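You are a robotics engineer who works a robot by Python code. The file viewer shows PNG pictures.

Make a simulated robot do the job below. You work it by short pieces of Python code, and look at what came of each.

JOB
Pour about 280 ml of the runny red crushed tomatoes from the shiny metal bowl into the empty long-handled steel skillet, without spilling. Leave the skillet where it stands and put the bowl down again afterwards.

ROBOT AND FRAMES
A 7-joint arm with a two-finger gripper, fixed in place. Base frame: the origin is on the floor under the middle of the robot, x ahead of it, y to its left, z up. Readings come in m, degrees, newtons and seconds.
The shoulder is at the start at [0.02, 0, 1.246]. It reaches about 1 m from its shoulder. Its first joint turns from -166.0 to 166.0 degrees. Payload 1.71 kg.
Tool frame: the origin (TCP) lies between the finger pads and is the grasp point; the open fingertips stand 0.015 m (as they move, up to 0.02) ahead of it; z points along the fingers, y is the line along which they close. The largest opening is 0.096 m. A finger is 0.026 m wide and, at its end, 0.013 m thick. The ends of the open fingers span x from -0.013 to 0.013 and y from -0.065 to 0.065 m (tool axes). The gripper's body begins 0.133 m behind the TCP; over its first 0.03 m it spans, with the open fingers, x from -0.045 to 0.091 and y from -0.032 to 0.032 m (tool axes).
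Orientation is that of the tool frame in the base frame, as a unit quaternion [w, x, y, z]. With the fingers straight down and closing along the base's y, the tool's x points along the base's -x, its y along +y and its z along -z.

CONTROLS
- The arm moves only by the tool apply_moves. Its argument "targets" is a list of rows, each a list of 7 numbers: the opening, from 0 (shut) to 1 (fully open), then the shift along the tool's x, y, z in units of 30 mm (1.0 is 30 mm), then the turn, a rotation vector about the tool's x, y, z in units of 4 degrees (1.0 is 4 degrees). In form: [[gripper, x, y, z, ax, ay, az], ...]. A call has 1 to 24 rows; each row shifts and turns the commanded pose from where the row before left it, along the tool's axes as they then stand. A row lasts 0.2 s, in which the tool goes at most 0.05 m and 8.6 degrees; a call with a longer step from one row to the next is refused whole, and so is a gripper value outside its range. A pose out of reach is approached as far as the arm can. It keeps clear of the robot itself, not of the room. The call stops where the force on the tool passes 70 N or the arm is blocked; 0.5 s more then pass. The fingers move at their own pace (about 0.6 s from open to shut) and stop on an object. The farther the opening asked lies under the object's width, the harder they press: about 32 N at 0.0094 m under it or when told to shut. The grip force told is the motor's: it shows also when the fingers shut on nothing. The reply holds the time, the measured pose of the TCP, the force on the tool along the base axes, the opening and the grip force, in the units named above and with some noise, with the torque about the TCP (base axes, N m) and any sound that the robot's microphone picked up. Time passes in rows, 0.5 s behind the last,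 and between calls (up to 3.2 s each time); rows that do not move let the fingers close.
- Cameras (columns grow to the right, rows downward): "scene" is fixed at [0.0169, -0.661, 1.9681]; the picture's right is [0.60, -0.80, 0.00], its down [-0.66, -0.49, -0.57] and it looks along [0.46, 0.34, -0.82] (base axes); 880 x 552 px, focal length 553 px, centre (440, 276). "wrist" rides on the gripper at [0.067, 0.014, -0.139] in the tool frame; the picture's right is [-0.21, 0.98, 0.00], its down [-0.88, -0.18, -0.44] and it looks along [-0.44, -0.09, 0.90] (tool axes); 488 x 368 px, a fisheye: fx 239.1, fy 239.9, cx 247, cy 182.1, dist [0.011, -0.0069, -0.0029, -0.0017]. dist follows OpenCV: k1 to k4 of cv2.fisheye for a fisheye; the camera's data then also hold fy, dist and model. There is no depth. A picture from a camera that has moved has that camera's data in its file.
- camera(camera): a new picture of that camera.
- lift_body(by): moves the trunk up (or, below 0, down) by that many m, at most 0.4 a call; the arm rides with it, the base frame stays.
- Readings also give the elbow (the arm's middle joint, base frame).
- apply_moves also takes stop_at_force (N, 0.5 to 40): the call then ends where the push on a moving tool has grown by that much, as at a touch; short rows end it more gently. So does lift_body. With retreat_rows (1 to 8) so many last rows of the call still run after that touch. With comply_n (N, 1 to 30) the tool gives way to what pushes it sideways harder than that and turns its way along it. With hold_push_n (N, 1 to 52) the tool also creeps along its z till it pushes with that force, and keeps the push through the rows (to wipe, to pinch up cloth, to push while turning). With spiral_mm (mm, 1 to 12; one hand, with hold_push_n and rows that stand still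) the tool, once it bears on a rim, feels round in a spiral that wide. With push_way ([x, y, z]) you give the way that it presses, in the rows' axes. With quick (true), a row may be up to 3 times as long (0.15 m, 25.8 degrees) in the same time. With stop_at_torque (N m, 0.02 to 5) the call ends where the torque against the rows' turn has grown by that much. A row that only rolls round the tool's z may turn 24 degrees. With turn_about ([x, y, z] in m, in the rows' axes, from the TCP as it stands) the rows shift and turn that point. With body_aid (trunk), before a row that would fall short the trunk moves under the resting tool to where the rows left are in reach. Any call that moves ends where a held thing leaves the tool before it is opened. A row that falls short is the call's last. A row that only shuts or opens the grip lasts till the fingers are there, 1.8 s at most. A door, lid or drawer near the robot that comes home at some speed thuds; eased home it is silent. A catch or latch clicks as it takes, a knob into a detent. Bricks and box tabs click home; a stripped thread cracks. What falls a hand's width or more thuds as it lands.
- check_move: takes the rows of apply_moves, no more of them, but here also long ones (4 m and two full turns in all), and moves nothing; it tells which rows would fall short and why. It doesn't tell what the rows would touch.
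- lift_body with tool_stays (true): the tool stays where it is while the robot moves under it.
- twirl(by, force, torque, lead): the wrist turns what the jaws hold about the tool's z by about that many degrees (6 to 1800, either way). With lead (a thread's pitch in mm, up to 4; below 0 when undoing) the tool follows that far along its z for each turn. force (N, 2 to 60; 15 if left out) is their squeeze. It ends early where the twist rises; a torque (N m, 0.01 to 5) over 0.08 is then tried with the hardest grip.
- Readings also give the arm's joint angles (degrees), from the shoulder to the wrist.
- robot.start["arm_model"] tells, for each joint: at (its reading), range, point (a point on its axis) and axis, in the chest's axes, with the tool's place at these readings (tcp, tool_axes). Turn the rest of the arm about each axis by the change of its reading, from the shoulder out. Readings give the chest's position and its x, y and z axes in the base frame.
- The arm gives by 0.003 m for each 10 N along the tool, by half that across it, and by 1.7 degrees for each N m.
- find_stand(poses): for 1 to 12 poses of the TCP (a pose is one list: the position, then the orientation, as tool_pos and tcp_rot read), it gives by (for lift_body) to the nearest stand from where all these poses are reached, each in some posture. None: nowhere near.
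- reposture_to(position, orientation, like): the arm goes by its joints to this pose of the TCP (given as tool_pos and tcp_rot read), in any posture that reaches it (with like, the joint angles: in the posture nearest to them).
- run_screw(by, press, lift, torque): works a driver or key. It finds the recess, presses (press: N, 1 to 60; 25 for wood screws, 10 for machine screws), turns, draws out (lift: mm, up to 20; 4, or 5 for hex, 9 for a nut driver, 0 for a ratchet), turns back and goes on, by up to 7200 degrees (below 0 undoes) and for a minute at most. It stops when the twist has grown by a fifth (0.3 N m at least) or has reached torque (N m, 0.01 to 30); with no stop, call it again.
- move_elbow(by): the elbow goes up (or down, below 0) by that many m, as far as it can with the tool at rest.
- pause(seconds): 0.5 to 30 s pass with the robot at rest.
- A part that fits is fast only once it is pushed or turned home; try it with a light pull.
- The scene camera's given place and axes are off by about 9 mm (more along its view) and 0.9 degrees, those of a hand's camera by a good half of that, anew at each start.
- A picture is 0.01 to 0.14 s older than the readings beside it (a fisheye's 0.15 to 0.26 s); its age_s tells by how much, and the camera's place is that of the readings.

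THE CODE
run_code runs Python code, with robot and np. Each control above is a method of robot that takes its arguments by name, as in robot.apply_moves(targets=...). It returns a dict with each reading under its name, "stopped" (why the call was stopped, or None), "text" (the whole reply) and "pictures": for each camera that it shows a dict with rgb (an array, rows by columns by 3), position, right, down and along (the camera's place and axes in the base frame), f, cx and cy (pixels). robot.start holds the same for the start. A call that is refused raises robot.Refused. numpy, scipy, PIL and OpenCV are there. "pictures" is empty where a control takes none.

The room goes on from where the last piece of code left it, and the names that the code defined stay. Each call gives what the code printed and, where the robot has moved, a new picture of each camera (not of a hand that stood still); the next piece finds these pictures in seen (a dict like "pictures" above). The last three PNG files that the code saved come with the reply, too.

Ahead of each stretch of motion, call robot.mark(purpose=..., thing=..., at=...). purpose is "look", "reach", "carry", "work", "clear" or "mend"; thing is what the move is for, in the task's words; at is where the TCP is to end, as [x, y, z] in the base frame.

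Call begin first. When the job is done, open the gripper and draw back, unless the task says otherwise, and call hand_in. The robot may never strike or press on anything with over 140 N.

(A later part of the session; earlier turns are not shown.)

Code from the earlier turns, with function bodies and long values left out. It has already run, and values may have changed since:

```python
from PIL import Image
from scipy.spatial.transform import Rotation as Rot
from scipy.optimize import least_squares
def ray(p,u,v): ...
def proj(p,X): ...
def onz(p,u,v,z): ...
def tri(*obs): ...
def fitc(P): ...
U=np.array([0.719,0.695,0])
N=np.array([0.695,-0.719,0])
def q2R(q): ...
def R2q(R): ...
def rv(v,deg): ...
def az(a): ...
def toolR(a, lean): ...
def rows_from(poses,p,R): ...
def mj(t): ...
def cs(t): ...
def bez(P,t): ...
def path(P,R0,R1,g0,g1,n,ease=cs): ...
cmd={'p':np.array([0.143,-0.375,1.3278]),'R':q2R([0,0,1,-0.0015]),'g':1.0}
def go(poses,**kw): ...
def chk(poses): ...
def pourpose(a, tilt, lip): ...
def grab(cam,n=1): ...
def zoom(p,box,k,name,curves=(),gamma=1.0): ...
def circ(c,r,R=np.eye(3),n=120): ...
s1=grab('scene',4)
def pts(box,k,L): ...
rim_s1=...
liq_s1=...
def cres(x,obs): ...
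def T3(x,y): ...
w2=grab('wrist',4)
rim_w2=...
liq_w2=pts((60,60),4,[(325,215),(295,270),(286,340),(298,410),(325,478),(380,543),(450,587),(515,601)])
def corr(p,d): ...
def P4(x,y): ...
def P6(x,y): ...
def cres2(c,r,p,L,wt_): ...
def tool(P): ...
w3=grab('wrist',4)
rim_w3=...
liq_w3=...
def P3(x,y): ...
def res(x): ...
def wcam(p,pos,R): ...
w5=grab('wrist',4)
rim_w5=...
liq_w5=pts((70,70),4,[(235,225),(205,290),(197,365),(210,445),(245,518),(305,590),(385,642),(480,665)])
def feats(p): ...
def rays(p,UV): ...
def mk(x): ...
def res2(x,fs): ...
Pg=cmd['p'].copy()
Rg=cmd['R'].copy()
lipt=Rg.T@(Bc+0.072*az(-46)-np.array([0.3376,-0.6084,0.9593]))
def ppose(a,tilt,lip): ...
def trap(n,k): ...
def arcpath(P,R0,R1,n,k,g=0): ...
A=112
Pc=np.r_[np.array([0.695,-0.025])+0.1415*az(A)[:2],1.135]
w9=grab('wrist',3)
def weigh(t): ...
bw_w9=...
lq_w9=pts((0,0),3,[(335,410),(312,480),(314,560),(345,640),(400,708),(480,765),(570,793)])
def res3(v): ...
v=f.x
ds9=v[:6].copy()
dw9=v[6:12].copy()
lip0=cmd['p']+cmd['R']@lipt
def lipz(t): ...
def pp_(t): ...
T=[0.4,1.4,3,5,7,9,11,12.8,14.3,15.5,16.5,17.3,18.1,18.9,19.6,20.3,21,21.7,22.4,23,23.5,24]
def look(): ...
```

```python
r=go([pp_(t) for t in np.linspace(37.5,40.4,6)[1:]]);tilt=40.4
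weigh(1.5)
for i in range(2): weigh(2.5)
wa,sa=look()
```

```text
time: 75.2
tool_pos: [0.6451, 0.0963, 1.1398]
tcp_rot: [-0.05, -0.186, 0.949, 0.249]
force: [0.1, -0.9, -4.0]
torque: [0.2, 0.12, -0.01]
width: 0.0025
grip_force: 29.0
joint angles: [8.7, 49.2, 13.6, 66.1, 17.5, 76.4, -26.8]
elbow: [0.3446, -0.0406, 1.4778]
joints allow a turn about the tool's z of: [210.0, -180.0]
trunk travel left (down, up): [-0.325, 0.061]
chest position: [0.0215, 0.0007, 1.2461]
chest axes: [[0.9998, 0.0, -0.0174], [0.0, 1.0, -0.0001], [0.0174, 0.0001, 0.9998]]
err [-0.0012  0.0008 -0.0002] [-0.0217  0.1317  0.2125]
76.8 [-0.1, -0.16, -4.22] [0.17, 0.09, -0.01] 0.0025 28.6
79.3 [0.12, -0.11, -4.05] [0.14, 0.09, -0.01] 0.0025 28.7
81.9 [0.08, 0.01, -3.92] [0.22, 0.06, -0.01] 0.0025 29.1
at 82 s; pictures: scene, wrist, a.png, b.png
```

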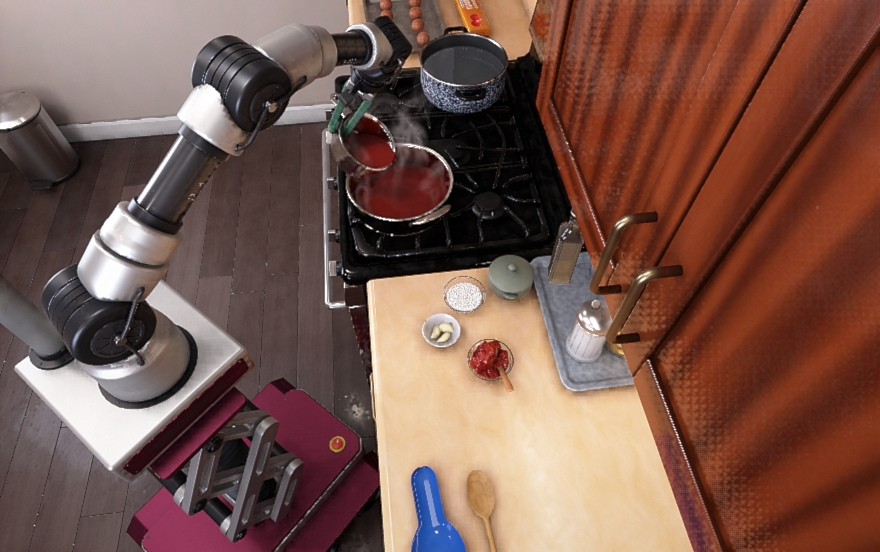

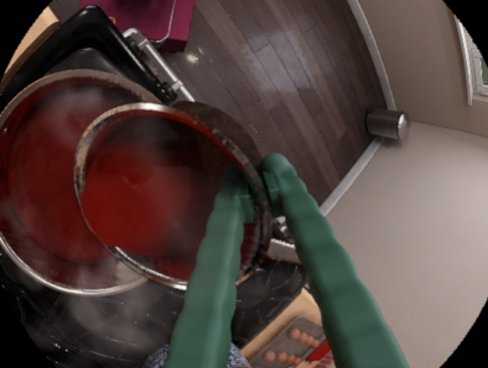

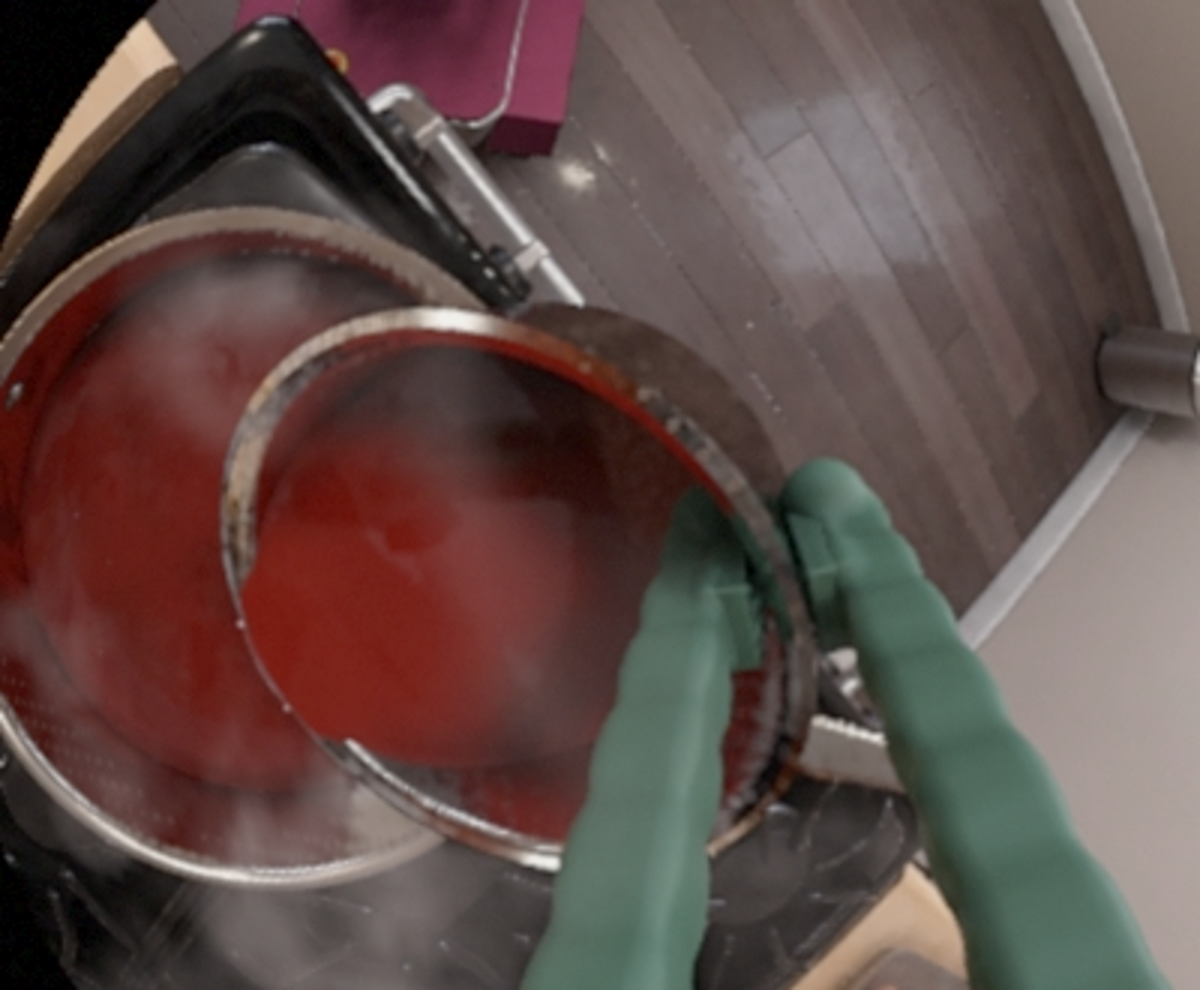

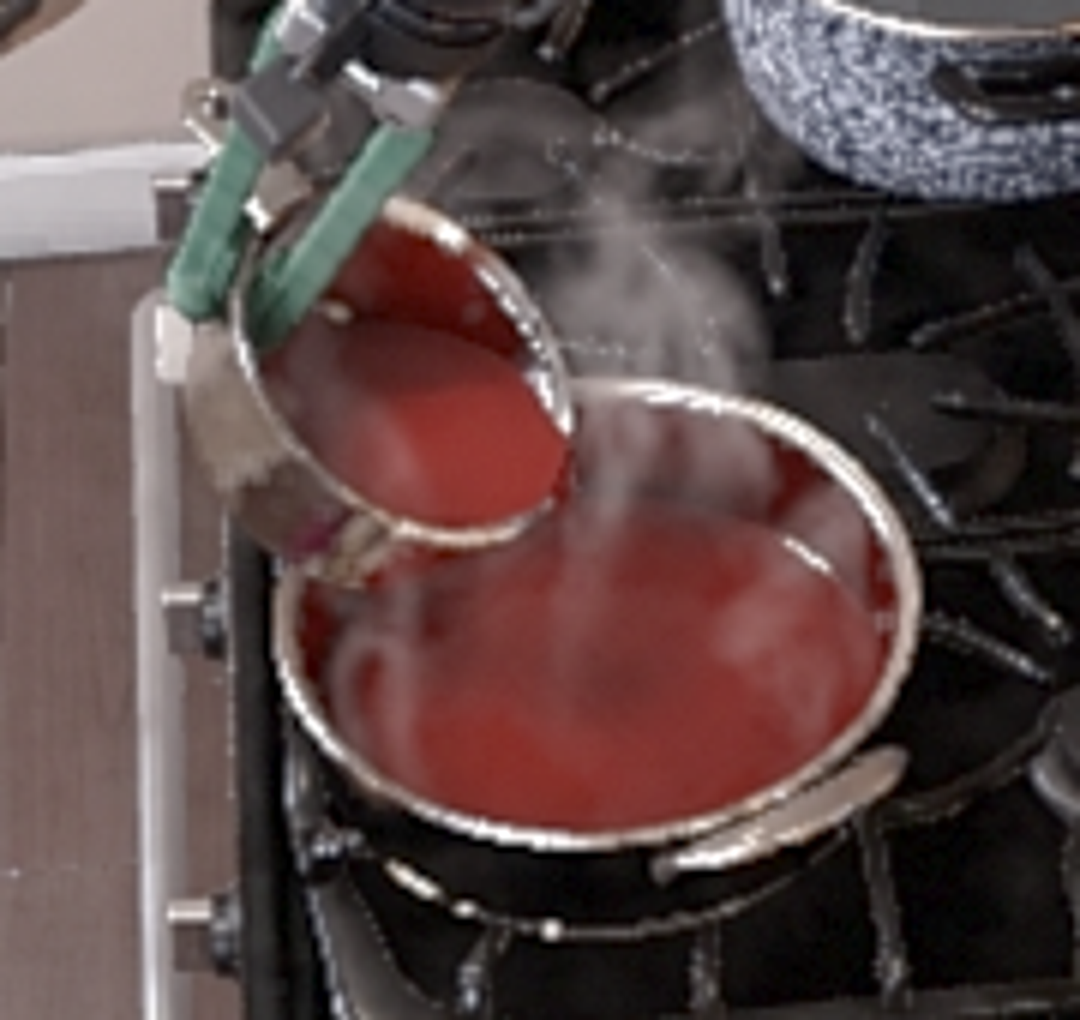

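```python
r=weigh(5)
# geometric cross-check: bowl as a cylinder with a rounded foot
def vol(th,head,Rw=0.0645,H=0.069,rc=0.018,Rl=0.071):
    g=np.linspace(-Rw,Rw,201);X,Y=np.meshgrid(g,g);rr=np.hypot(X,Y)
    fl=-H+np.where(rr>Rw-rc,rc-np.sqrt(np.clip(rc**2-(rr-Rw+rc)**2,0,None)),0)
    top=-(Rl-X)*np.tan(np.radians(th))+head/np.cos(np.radians(th))
    return (np.clip(top-fl,0,None)*(rr<Rw)).sum()*(g[1]-g[0])**2*1e6
for h in [0.002,0.005]:
    print([(t,round(vol(t,h))) for t in [20,22,24,25,31,37.5,40.4,41.5,42]])
```

```text
90.4 [-0.07, 0.06, -3.94] [0.16, 0.06, -0.03] 0.0025 28.8
[(20, 565), (22, 528), (24, 491), (25, 472), (31, 359), (37.5, 257), (40.4, 220), (41.5, 208), (42, 202)]
[(20, 607), (22, 571), (24, 534), (25, 515), (31, 401), (37.5, 293), (40.4, 253), (41.5, 240), (42, 234)]
at 90 s; pictures: scene, wrist
```

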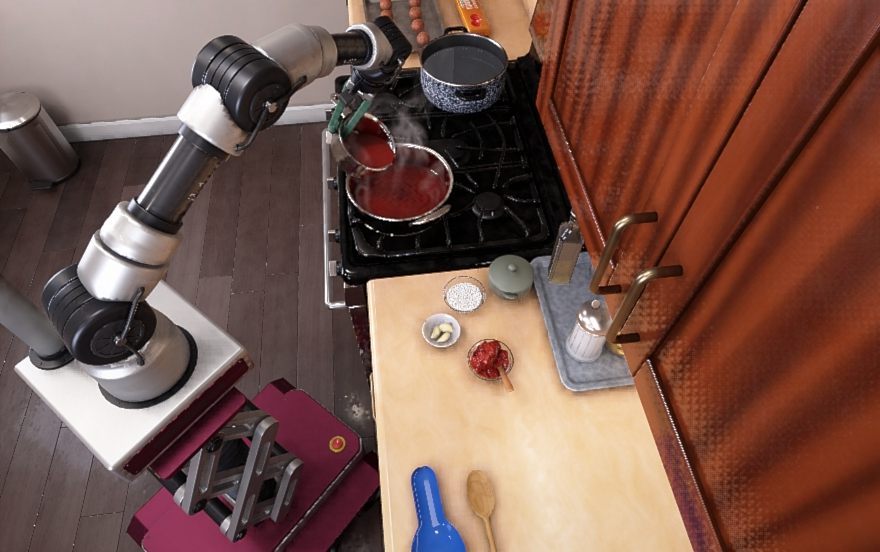

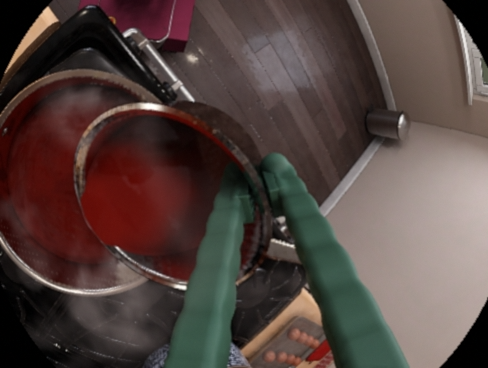

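```python
r=go([pp_(t) for t in np.linspace(40.4,41.6,4)[1:]]);tilt=41.6
weigh(2.5);r=weigh(3.5)
```

```text
time: 94.8
tool_pos: [0.6464, 0.0948, 1.1432]
tcp_rot: [-0.055, -0.184, 0.947, 0.258]
force: [-0.1, -0.2, -3.7]
torque: [0.14, 0.11, 0.01]
width: 0.0025
grip_force: 29.1
joint angles: [9.2, 49.9, 13.9, 64.9, 18.0, 77.8, -27.0]
elbow: [0.3505, -0.0419, 1.4753]
joints allow a turn about the tool's z of: [210.0, -180.0]
trunk travel left (down, up): [-0.325, 0.061]
chest position: [0.0213, 0.0006, 1.2461]
chest axes: [[0.9999, 0.0, -0.0172], [0.0, 1.0, 0.0], [0.0172, 0.0, 0.9999]]
err [-0.0005  0.0007  0.0007] [-0.2144  0.4833  0.1355]
97.3 [-0.05, 0.01, -3.85] [0.15, 0.08, 0.02] 0.0025 29.4
100.9 [-0.04, -0.01, -3.77] [0.14, 0.08, -0.01] 0.0025 28.9
at 101 s; pictures: scene, wrist
```

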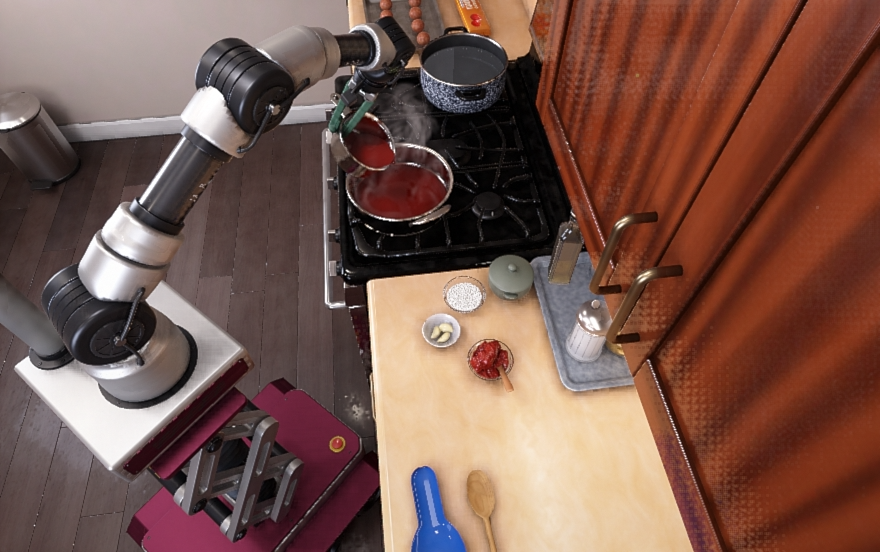

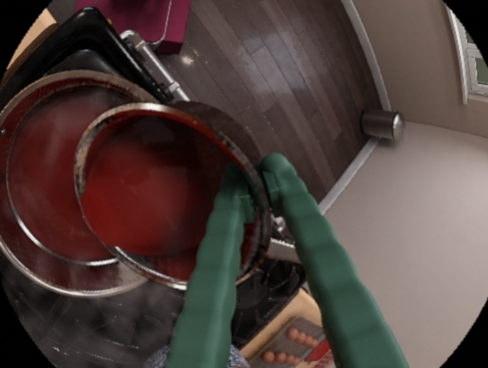

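```python
back=[]
for u in trap(15,5):
    t=41.6*(1-u);l=lip0+0.008*az(A);l[2]=np.interp(t,[0,8,16,24,32,41.6],[1.15,1.122,1.098,1.08,1.069,1.065])
    p,R=ppose(A,t,l);back.append((0,p,R))
robot.mark(purpose='work',thing='shiny metal bowl',at=[float(v) for v in back[-1][1]])
r=go(back)
r=weigh(3)
wa,sa=look()
```

```text
time: 104.4
tool_pos: [0.6374, 0.1157, 1.1283]
tcp_rot: [0.02, -0.191, 0.977, -0.095]
force: [-0.3, 0.9, -2.8]
torque: [0.22, 0.09, -0.01]
width: 0.0025
grip_force: 28.9
joint angles: [-19.0, 39.8, -5.6, 81.0, -9.1, 57.2, -2.5]
elbow: [0.2936, 0.0926, 1.5308]
joints allow a turn about the tool's z of: [210.0, -190.0]
trunk travel left (down, up): [-0.325, 0.061]
chest position: [0.0209, 0.0008, 1.2461]
chest axes: [[0.9999, 0.0, -0.0168], [0.0, 1.0, -0.0002], [0.0168, 0.0002, 0.9999]]
err [-0.0016  0.0021  0.0003] [-0.0686 -0.2002  0.1386]
107.5 [-0.04, 0.05, -3.73] [0.23, 0.1, 0.02] 0.0025 29.1
at 107 s; pictures: scene, wrist, a.png, b.png
```

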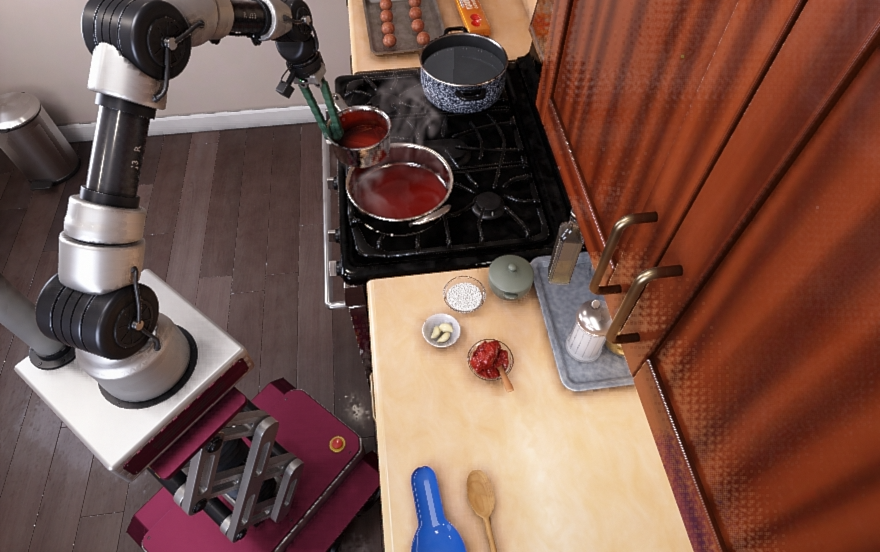

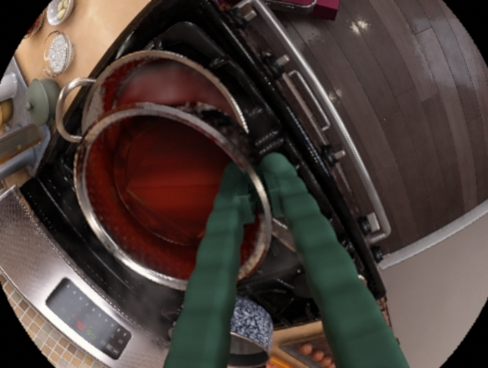

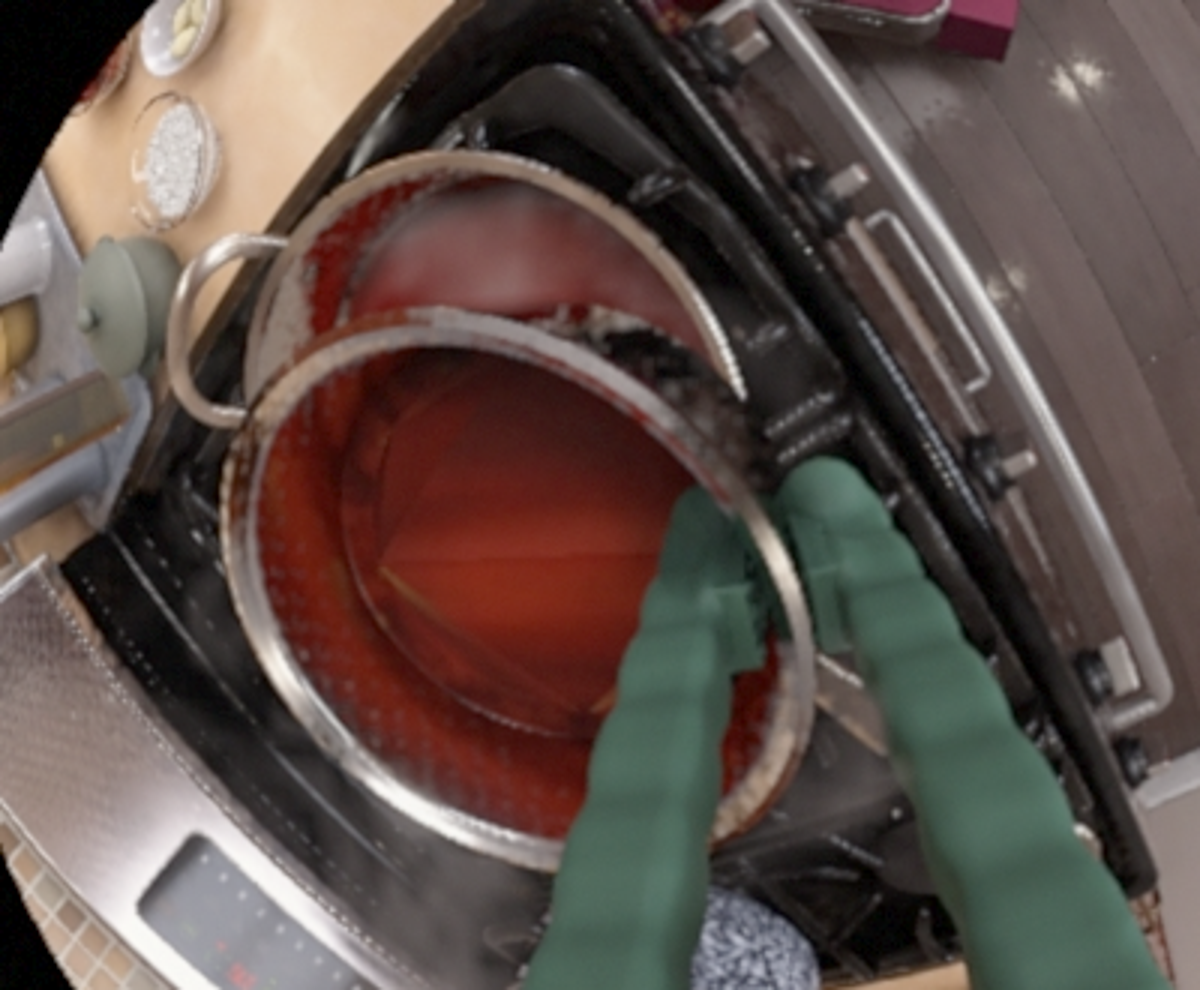

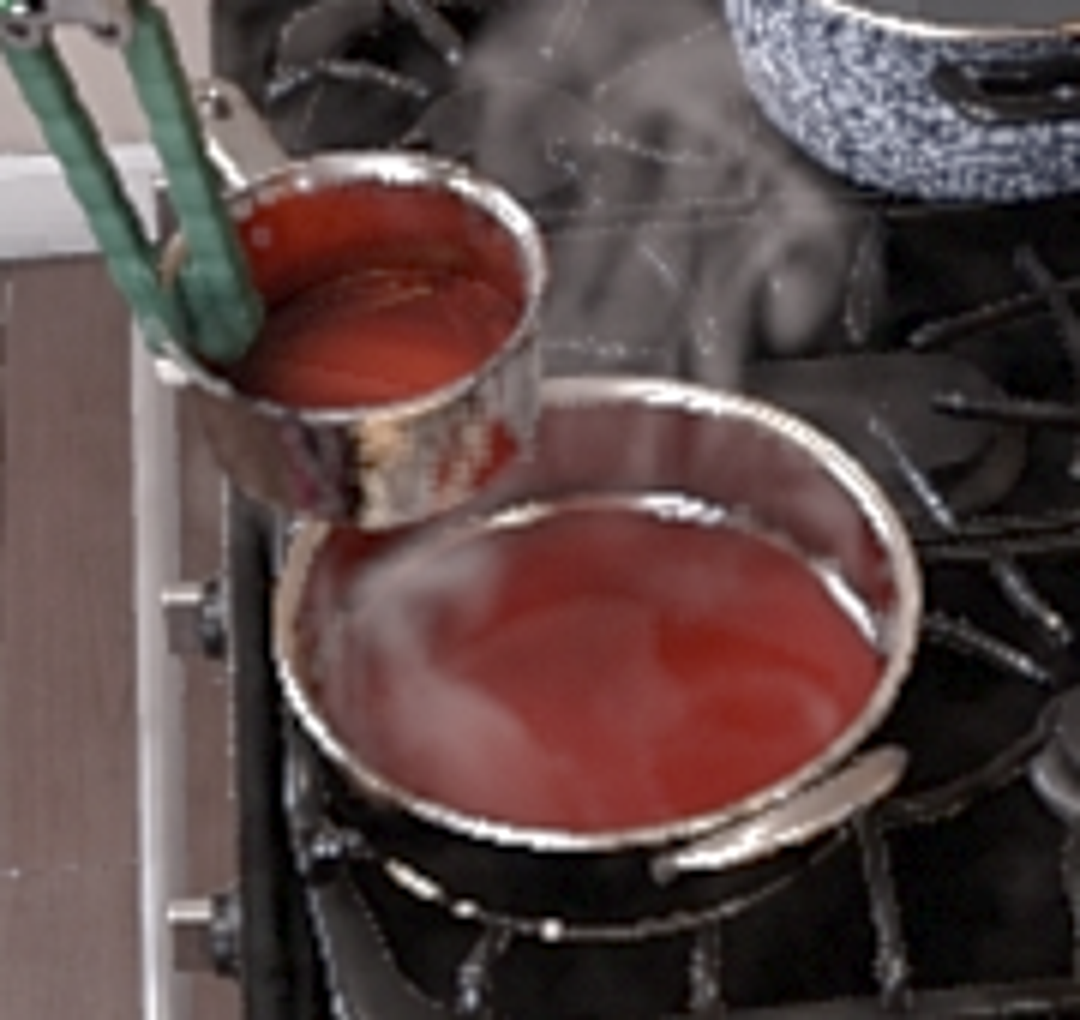

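```python
lq2=pts((0,0),3,[(355,430),(343,490),(350,560),(385,630),(440,690),(510,728),(570,738)])
off=cmd['p']-Pc;Wa=corr(wa,dw9)
g=least_squares(lambda u:np.array(cres2(np.r_[v[16:18]+off[:2],u[0]+off[2]],u[1],Wa,lq2,1)),[1.12,0.062],x_scale=0.001);print('liq now',g.x,'before 1.1425 0.0624')
robot.mark(purpose='carry',thing='shiny metal bowl',at=[float(q) for q in Pg])
ret=arcpath([cmd['p'],[0.52,-0.2,1.135],[0.38,-0.45,1.16],[0.325,-0.59,1.11],Pg+[0,0,0.012]],cmd['R'],Rg,24,5)
pp=cmd['p'];print(max(np.linalg.norm(b[1]-a[1]) for a,b in zip(ret[:-1],ret[1:])))
r=go(ret)
if not r['stopped']:
    r=go([(0,Pg+[0,0,z],Rg) for z in [0.009,0.006,0.004,0.002,0.0005,-0.0005]]+[(0,Pg+[0,0,-0.0005],Rg)]*3,stop_at_force=6)
```

```text
liq now [1.1281 0.0618] before 1.1425 0.0624
0.04581930297362291
time: 112.5
tool_pos: [0.3374, -0.6069, 0.9739]
tcp_rot: [0.035, -0.371, 0.924, -0.092]
force: [0.3, -1.0, -4.0]
torque: [0.2, 0.23, -0.02]
width: 0.0025
grip_force: 28.8
joint angles: [69.3, 56.5, 7.1, 77.4, -2.5, 35.1, -107.7]
elbow: [0.1548, -0.3295, 1.4352]
joints allow a turn about the tool's z of: [320.0, -100.0]
trunk travel left (down, up): [-0.325, 0.061]
chest position: [0.0211, -0.0013, 1.2463]
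chest axes: [[0.9999, 0.0, -0.0168], [0.0, 1.0, 0.0004], [0.0168, -0.0004, 0.9999]]
err [-0.0015  0.001   0.0019] [-0.351  -0.0529 -0.2673]
time: 114.5
tool_pos: [0.3365, -0.6083, 0.962]
tcp_rot: [0.035, -0.371, 0.924, -0.092]
force: [-0.2, 0.7, -3.1]
mean force: [-0.15, -0.05, -3.79]
torque: [0.17, 0.22, 0.01]
width: 0.0025
grip_force: 29.0
joint angles: [69.2, 57.9, 7.0, 76.9, -2.7, 34.2, -107.6]
elbow: [0.1531, -0.3375, 1.4278]
joints allow a turn about the tool's z of: [320.0, -100.0]
trunk travel left (down, up): [-0.325, 0.061]
chest position: [0.0211, -0.0013, 1.2463]
chest axes: [[0.9999, 0.0, -0.0168], [0.0, 1.0, 0.0003], [0.0168, -0.0003, 0.9999]]
err [-0.0024 -0.0004  0.0025] [-0.351  -0.0529 -0.2673]
at 115 s; pictures: scene, wrist
```

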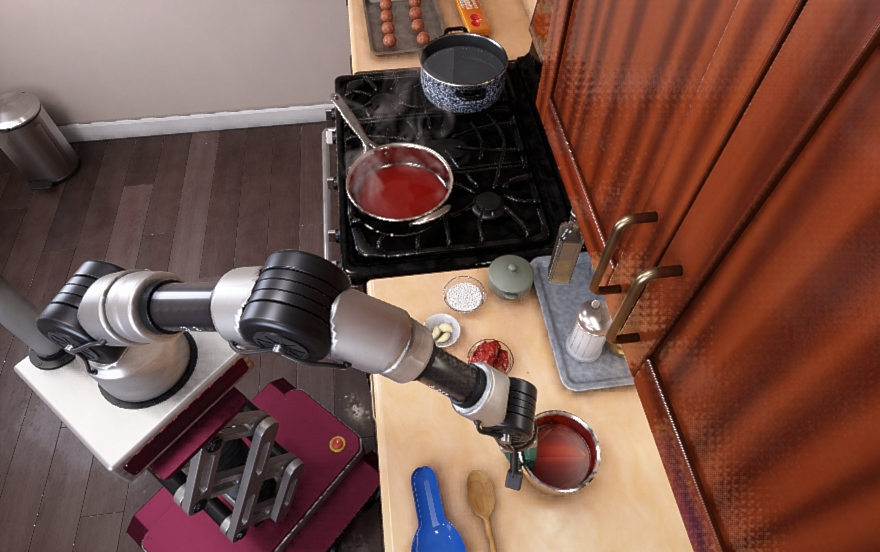

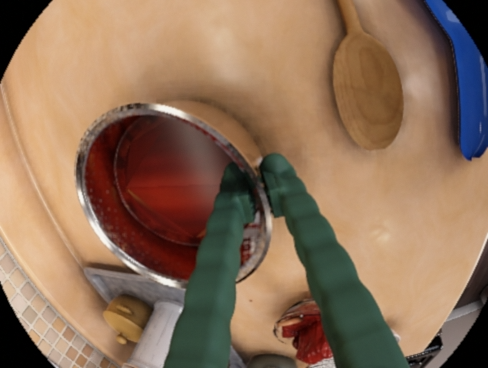

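```python
wb=grab('wrist',4);sb=grab('scene',4)
zoom(wb,(60,80,300,320),5,'a.png',gamma=0.6)
zoom(sb,(505,400,615,510),9,'b.png',gamma=0.8)
zoom(sb,(320,130,680,552),3,'c.png',gamma=0.8)
```

```text
at 116 s; pictures: a.png, b.png, c.png
```

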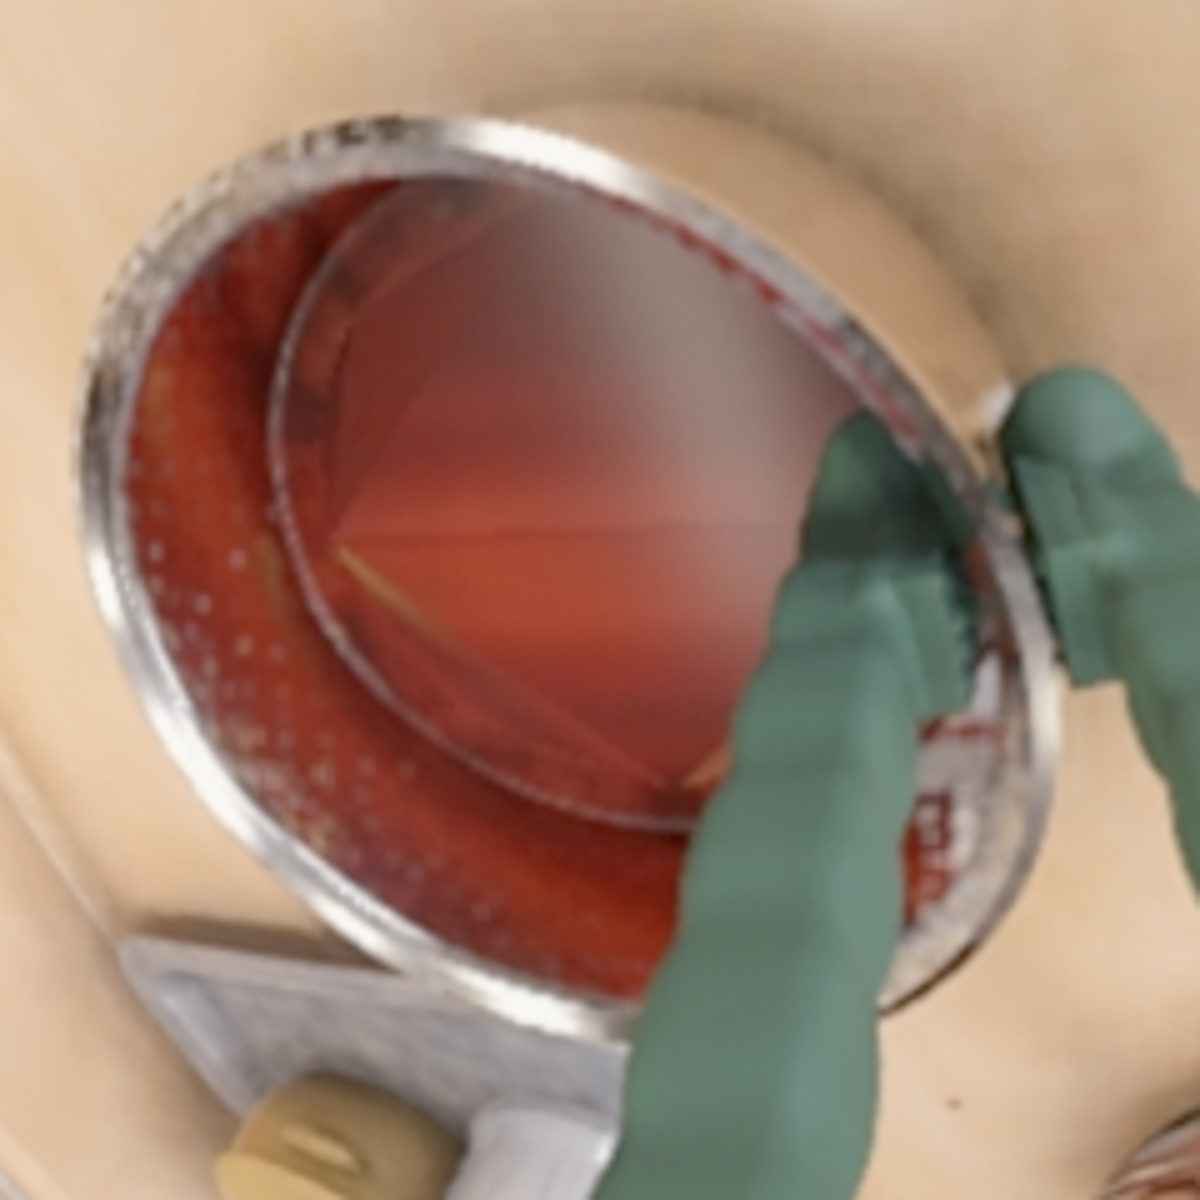

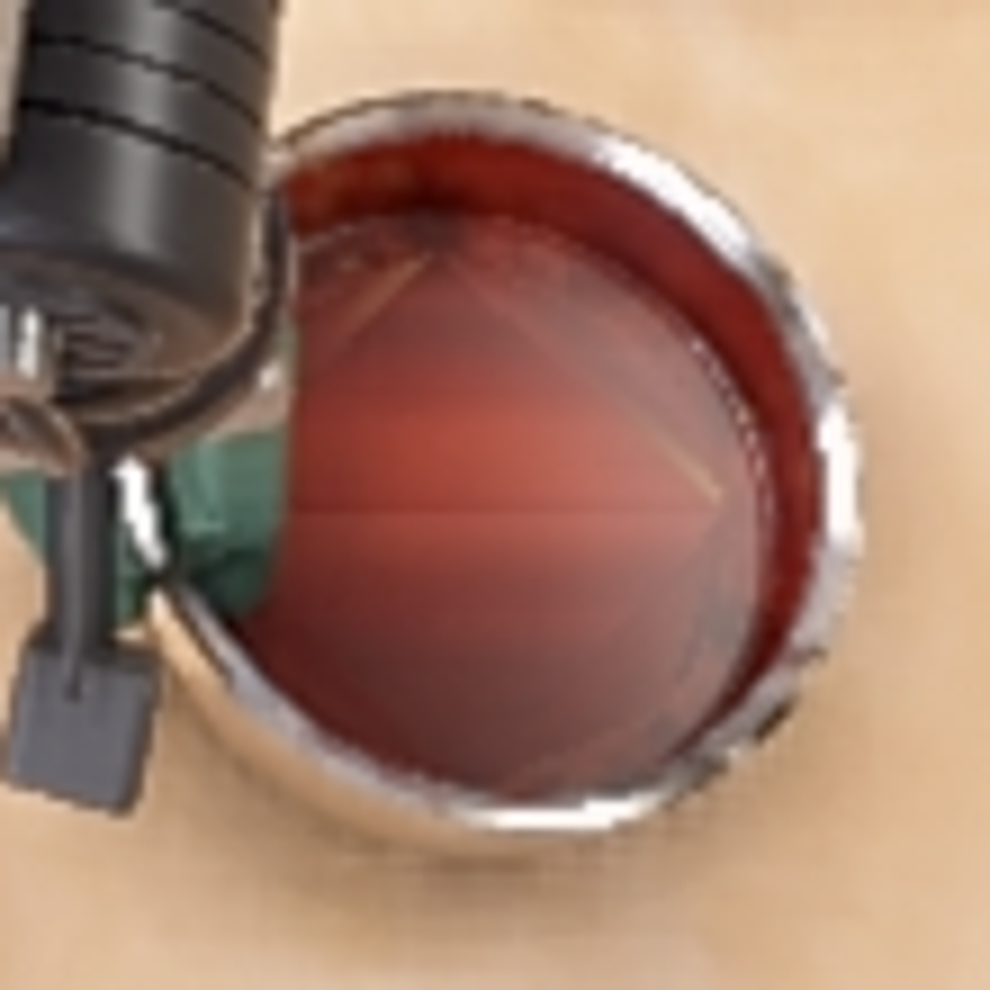

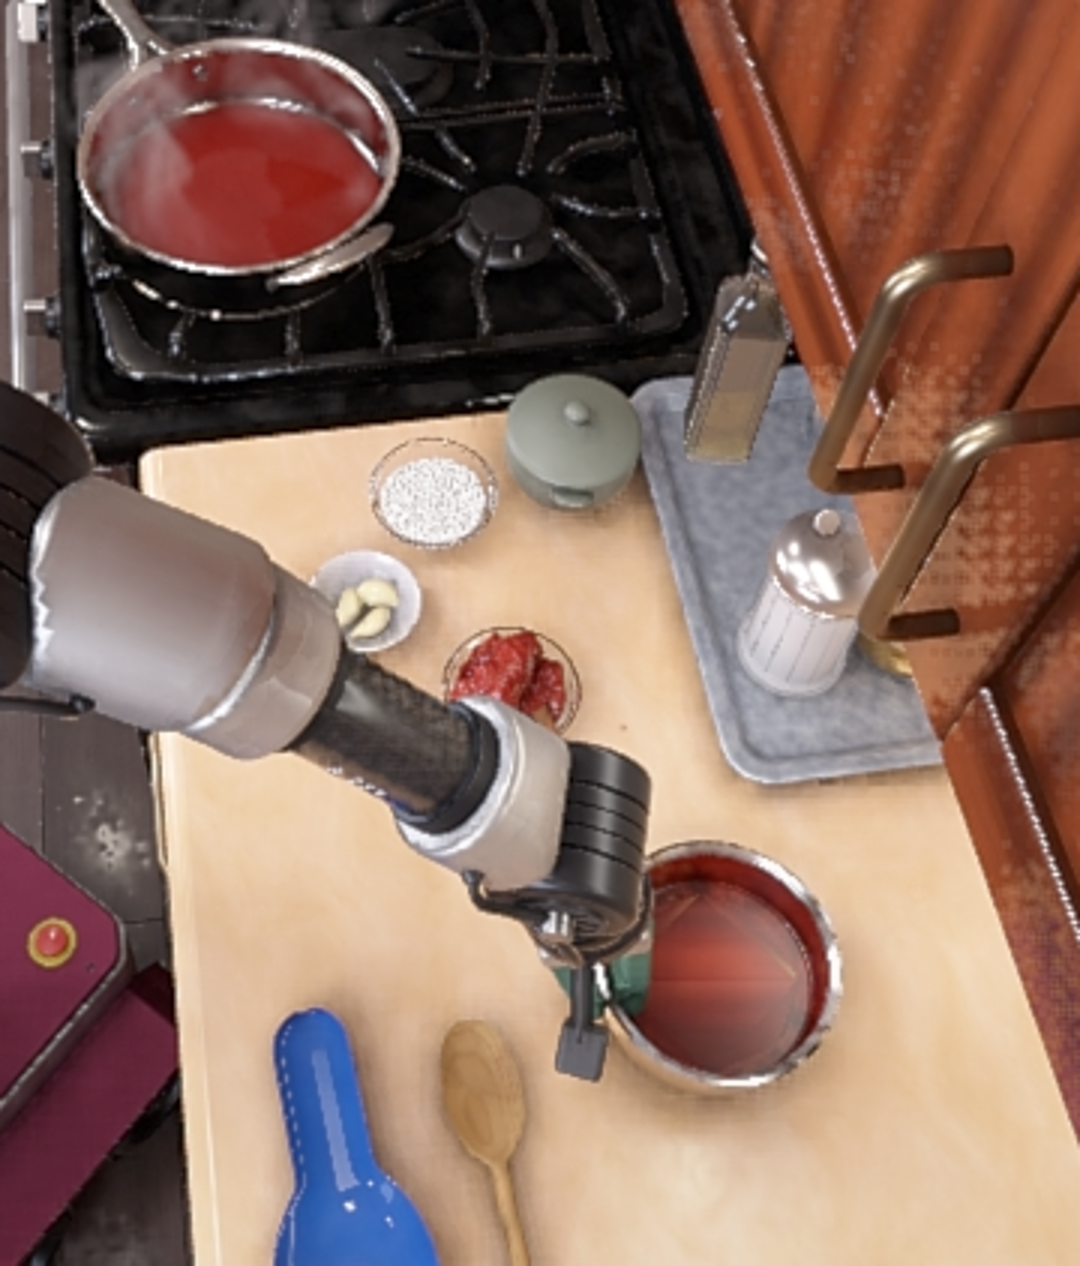

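```python
rim_wb=pts((60,80),5,[(400,114),(290,138),(190,200),(120,295),(84,410),(82,540),(115,660),(185,785),(290,900),(410,985),(540,1038),(620,1050),(900,1005),(990,920),(1048,800),(1060,700),(980,490),(900,360),(800,260),(680,178),(540,122)])
liq_wb=pts((60,80),5,[(345,240),(300,315),(277,410),(280,500),(305,590),(355,665),(420,730),(500,780),(590,815),(670,826)])
rim_sb=pts((505,400),9,[(460,89),(350,107),(580,108),(690,165),(780,255),(838,360),(862,490),(848,610),(790,720),(690,800),(560,830),(430,812),(310,755),(220,672)])
liq_sb=pts((505,400),9,[(330,230),(420,211),(510,222),(600,262),(680,335),(740,420),(762,520),(752,620),(710,710)])
def lev(p,R_,L_,rl=None):
    f=least_squares(lambda u:np.array(cres2(u[:3],0.0732,p,R_,1)),[0.387,-0.652,0.985],x_scale=0.001);c=f.x
    g=least_squares(lambda u:np.array(cres2(np.r_[c[:2],u[0]],u[1],p,L_,1)),[0.95,0.062],x_scale=0.001)
    h=least_squares(lambda u:np.array(cres2(np.r_[c[:2],u[0]],0.0625,p,L_,1)),[0.95],x_scale=0.001)
    return c.round(4),round(np.std(f.fun),2),'depth',round(c[2]-g.x[0],4),'r',round(g.x[1],4),round(np.std(g.fun),2),'fixed r depth',round(c[2]-h.x[0],4)
for n,p,a,b in [('w2',w2,rim_w2,liq_w2),('w3',w3,rim_w3,liq_w3),('w5',w5,rim_w5,liq_w5),('w9',w9,bw_w9,lq_w9),('wb',wb,rim_wb,liq_wb)]: print(n,lev(corr(p,dw9),a,b))
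for n,p,a,b in [('s1',s1,rim_s1,liq_s1),('sb',sb,rim_sb,liq_sb)]: print(n,lev(corr(p,ds9),a,b))
```

```text
w2 (array([ 0.3874, -0.6551,  0.982 ]), np.float64(0.67), 'depth', np.float64(0.0194), 'r', np.float64(0.0615), np.float64(0.44), 'fixed r depth', np.float64(0.0208))
w3 (array([ 0.3846, -0.6512,  0.9853]), np.float64(0.91), 'depth', np.float64(0.0209), 'r', np.float64(0.062), np.float64(0.58), 'fixed r depth', np.float64(0.0213))
w5 (array([ 0.3866, -0.6538,  0.9865]), np.float64(1.03), 'depth', np.float64(0.0257), 'r', np.float64(0.065), np.float64(0.34), 'fixed r depth', np.float64(0.0225))
w9 (array([0.6654, 0.0522, 1.1638]), np.float64(1.27), 'depth', np.float64(0.0215), 'r', np.float64(0.0623), np.float64(0.5), 'fixed r depth', np.float64(0.0217))
wb (array([ 0.3823, -0.6498,  0.9894]), np.float64(1.6), 'depth', np.float64(0.0383), 'r', np.float64(0.062), np.float64(2.1), 'fixed r depth', np.float64(0.0388))
s1 (array([ 0.3844, -0.649 ,  0.9806]), np.float64(0.3), 'depth', np.float64(0.0211), 'r', np.float64(0.0626), np.float64(0.56), 'fixed r depth', np.float64(0.021))
sb (array([ 0.3845, -0.6468,  0.9826]), np.float64(0.28), 'depth', np.float64(0.0389), 'r', np.float64(0.0613), np.float64(0.24), 'fixed r depth', np.float64(0.0426))
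at 116 s; pictures: none, as the robot has not moved
```

```python
def cres3(c,r,Rm,p,L):
    uv=proj(p,circ(c,r,Rm,n=2000));out=[]
    for q in L:
        d=np.linalg.norm(uv-q,axis=1);i=d.argmin();t=uv[(i+1)%2000]-uv[i-1];t/=np.linalg.norm(t);e=q-uv[i];out.append(t[0]*e[1]-t[1]*e[0])
    return np.array(out)
def Rt(a,b): return Rot.from_rotvec(U*a+N*b).as_matrix()
def lev2(p,R_,L_):
    f=least_squares(lambda u:np.r_[cres3(u[:3],0.0732,Rt(*u[3:5]),p,R_),u[3:5]/0.03],[0.387,-0.652,0.985,0,0],x_scale=0.001);c=f.x[:3];Rm=Rt(*f.x[3:5])
    print(' rim',c,np.degrees(f.x[3:5]),np.std(f.fun).round(2))
    g=least_squares(lambda u:cres3(c-Rm[:,2]*u[0],0.0625,Rm,p,L_),[0.03],x_scale=0.001);print('  parallel r.0625',g.x,np.std(g.fun).round(2),g.fun.round(1))
    g=least_squares(lambda u:cres3(c-Rm[:,2]*u[0],u[1],Rm,p,L_),[0.03,0.062],x_scale=0.001);print('  parallel free r',g.x,np.std(g.fun).round(2))
    g=least_squares(lambda u:np.r_[cres3(c-Rm[:,2]*u[0],0.0622,Rt(*u[1:3]),p,L_),u[1:3]/0.1],[0.03,0,0],x_scale=0.001);print('  tilted',g.x[0].round(4),np.degrees(g.x[1:]),np.std(g.fun).round(2))
for n,p,a,b in [('w2',w2,rim_w2,liq_w2),('w3',w3,rim_w3,liq_w3),('w5',w5,rim_w5,liq_w5),('w9',w9,bw_w9,lq_w9),('wb',wb,rim_wb,liq_wb)]:
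    print(n)
    q=corr(p,dw9)
    if n=='w9': q['position']=q['position']+np.array([0.387,-0.652,0.985])-v[16:19]
    lev2(q,a,b)
for n,p,a,b in [('s1',s1,rim_s1,liq_s1),('sb',sb,rim_sb,liq_sb)]: print(n);lev2(corr(p,ds9),a,b)
```

```text
w2
 rim [ 0.3877 -0.6553  0.981 ] [-0.7567  0.5726] 0.57
  parallel r.0625 [0.0212] 0.42 [-0.   0.3 -0.2 -0.6  0.3  0.4  0.4 -0.7]
  parallel free r [0.0211 0.0624] 0.42
  tilted 0.0209 [-0.836   0.5095] 0.38
w3
 rim [ 0.3846 -0.6514  0.9852] [0.312  0.7987] 0.79
  parallel r.0625 [0.0213] 0.83 [ 1.7  0.7  0.3 -0.2 -0.6 -0.3 -1.1 -1.  -0.9 -0.4]
  parallel free r [0.021  0.0622] 0.81
  tilted 0.0196 [ 1.3954 -1.2319] 0.31
w5
 rim [ 0.3866 -0.6543  0.9864] [0.7176 1.3419] 0.82
  parallel r.0625 [0.0223] 1.29 [ 2.5  1.7  0.6  0.2 -0.4 -0.4 -0.7 -1.7]
  parallel free r [0.0277 0.0668] 0.59
  tilted 0.0194 [ 2.7339 -2.0408] 0.59
w9
 rim [ 0.3878 -0.6526  0.9836] [-1.908   0.2188] 0.68
  parallel r.0625 [0.0228] 0.81 [ 1.7 -0.1 -0.4 -0.5 -0.7 -0.   0.9]
  parallel free r [0.0246 0.0642] 0.55
  tilted 0.0196 [1.6352 0.3839] 0.39
wb
 rim [ 0.3835 -0.65    0.9876] [-2.1701  1.2704] 0.77
  parallel r.0625 [0.0411] 2.09 [ 1.3  1.2  1.5  1.9  2.5  1.3  0.1 -1.6 -2.8 -4.1]
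  parallel free r [0.0437 0.0648] 1.97
  tilted 0.043 [-6.4639 -2.2351] 0.52
s1
 rim [ 0.3852 -0.649   0.9784] [-0.21    0.7859] 0.26
  parallel r.0625 [0.0217] 0.51 [ 0.9  0.1 -0.6 -0.6 -0.4 -0.1 -0.1 -0.2  1.   0.4  0.3]
  parallel free r [0.0228 0.0629] 0.51
  tilted 0.0173 [4.2057 0.0155] 0.35
sb
 rim [ 0.3852 -0.6469  0.9809] [-0.0083  0.4374] 0.25
  parallel r.0625 [0.0432] 0.34 [-0.6 -0.2  0.   0.2 -0.1  0.6  0.1 -0.3 -0.5]
  parallel free r [0.0402 0.0615] 0.27
  tilted 0.0428 [-1.5603 -0.1635] 0.23
at 116 s; pictures: none, as the robot has not moved
```

```python
p0=cmd['p'].copy()
r=go([(0,p0+[0,0,z],Rg) for z in [-0.0015,-0.003,-0.004]]+[(0,p0+[0,0,-0.004],Rg)]*3,stop_at_force=6)
```

```text
time: 117.0
tool_pos: [0.338, -0.6083, 0.9602]
tcp_rot: [0.036, -0.371, 0.923, -0.09]
force: [1.8, 1.5, 1.2]
mean force: [0.54, 1.1, 0.91]
torque: [0.19, 0.02, 0.02]
width: 0.0025
grip_force: 29.0
joint angles: [69.4, 58.3, 7.2, 76.6, -2.7, 34.4, -107.9]
elbow: [0.1541, -0.3358, 1.4232]
joints allow a turn about the tool's z of: [320.0, -100.0]
trunk travel left (down, up): [-0.325, 0.061]
chest position: [0.0209, -0.0008, 1.2463]
chest axes: [[0.9999, 0.0, -0.0166], [0.0, 1.0, -0.0001], [0.0166, 0.0001, 0.9999]]
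err [-0.0009 -0.0004  0.0047] [-0.1072 -0.0774 -0.2065]
at 117 s; pictures: scene, wrist
```

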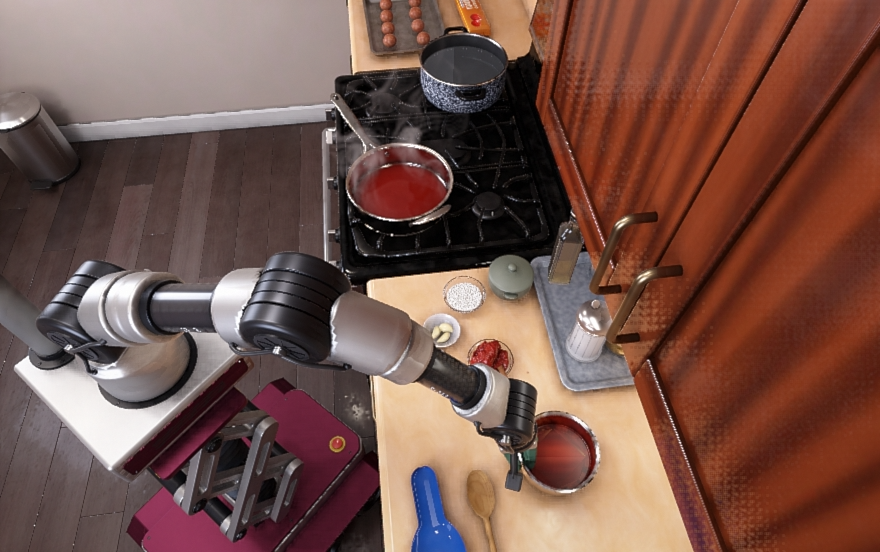

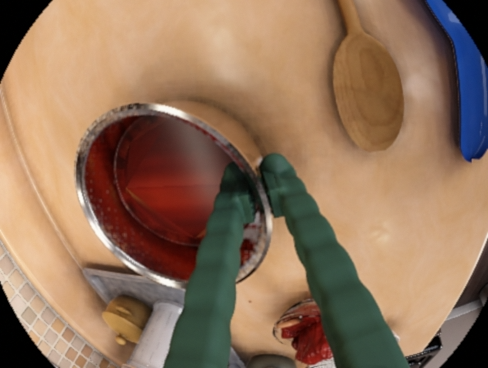

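```python
p0=cmd['p'].copy();pe=np.array([0.25,-0.51,1.15])
robot.mark(purpose='clear',thing='shiny metal bowl',at=[float(q) for q in pe])
out=arcpath([p0,p0+[0,0,0.09],p0+[-0.015,0.015,0.15],pe],Rg,Rg,12,4)
out=[(0.35 if p[2]<1.03 else 1.0,p,R) for g,p,R in out]
for g,p,R in out: print(g,(p-p0).round(3))
r=go([(0.35,p0,Rg),(0.35,p0,Rg)]+out)
sf=grab('scene',3)
zoom(sf,(320,80,680,552),3,'a.png',gamma=0.8)
d=np.abs(sf['rgb'].astype(int)-s1['rgb'].astype(int)).max(2)
Image.fromarray(np.clip(d*3,0,255).astype(np.uint8)).resize((1320,828)).save('b.png')
```

```text
0.35 [-0.     0.     0.002]
0.35 [-0.     0.     0.011]
0.35 [-0.001  0.001  0.032]
0.35 [-0.003  0.003  0.061]
1.0 [-0.01   0.01   0.093]
1.0 [-0.02   0.022  0.122]
1.0 [-0.035  0.038  0.147]
1.0 [-0.052  0.057  0.167]
1.0 [-0.07   0.076  0.182]
1.0 [-0.082  0.09   0.19 ]
1.0 [-0.088  0.097  0.194]
1.0 [-0.089  0.098  0.194]
time: 120.9
tool_pos: [0.2495, -0.5087, 1.1515]
tcp_rot: [0.035, -0.371, 0.924, -0.09]
force: [-0.7, -0.1, -0.4]
torque: [0.02, 0.01, 0.0]
width: 0.0961
grip_force: 0.0
joint angles: [77.8, 27.0, 10.3, 102.1, 0.6, 40.6, -113.1]
elbow: [0.0751, -0.2077, 1.586]
joints allow a turn about the tool's z of: [330.0, -110.0]
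trunk travel left (down, up): [-0.325, 0.06]
chest position: [0.0209, -0.001, 1.2463]
chest axes: [[0.9999, 0.0, -0.0166], [0.0, 1.0, 0.0001], [0.0166, -0.0001, 0.9999]]
err [-0.0005  0.0013  0.0015] [-0.1397  0.0325 -0.2592]
at 121 s; pictures: scene, wrist, a.png, b.png
```

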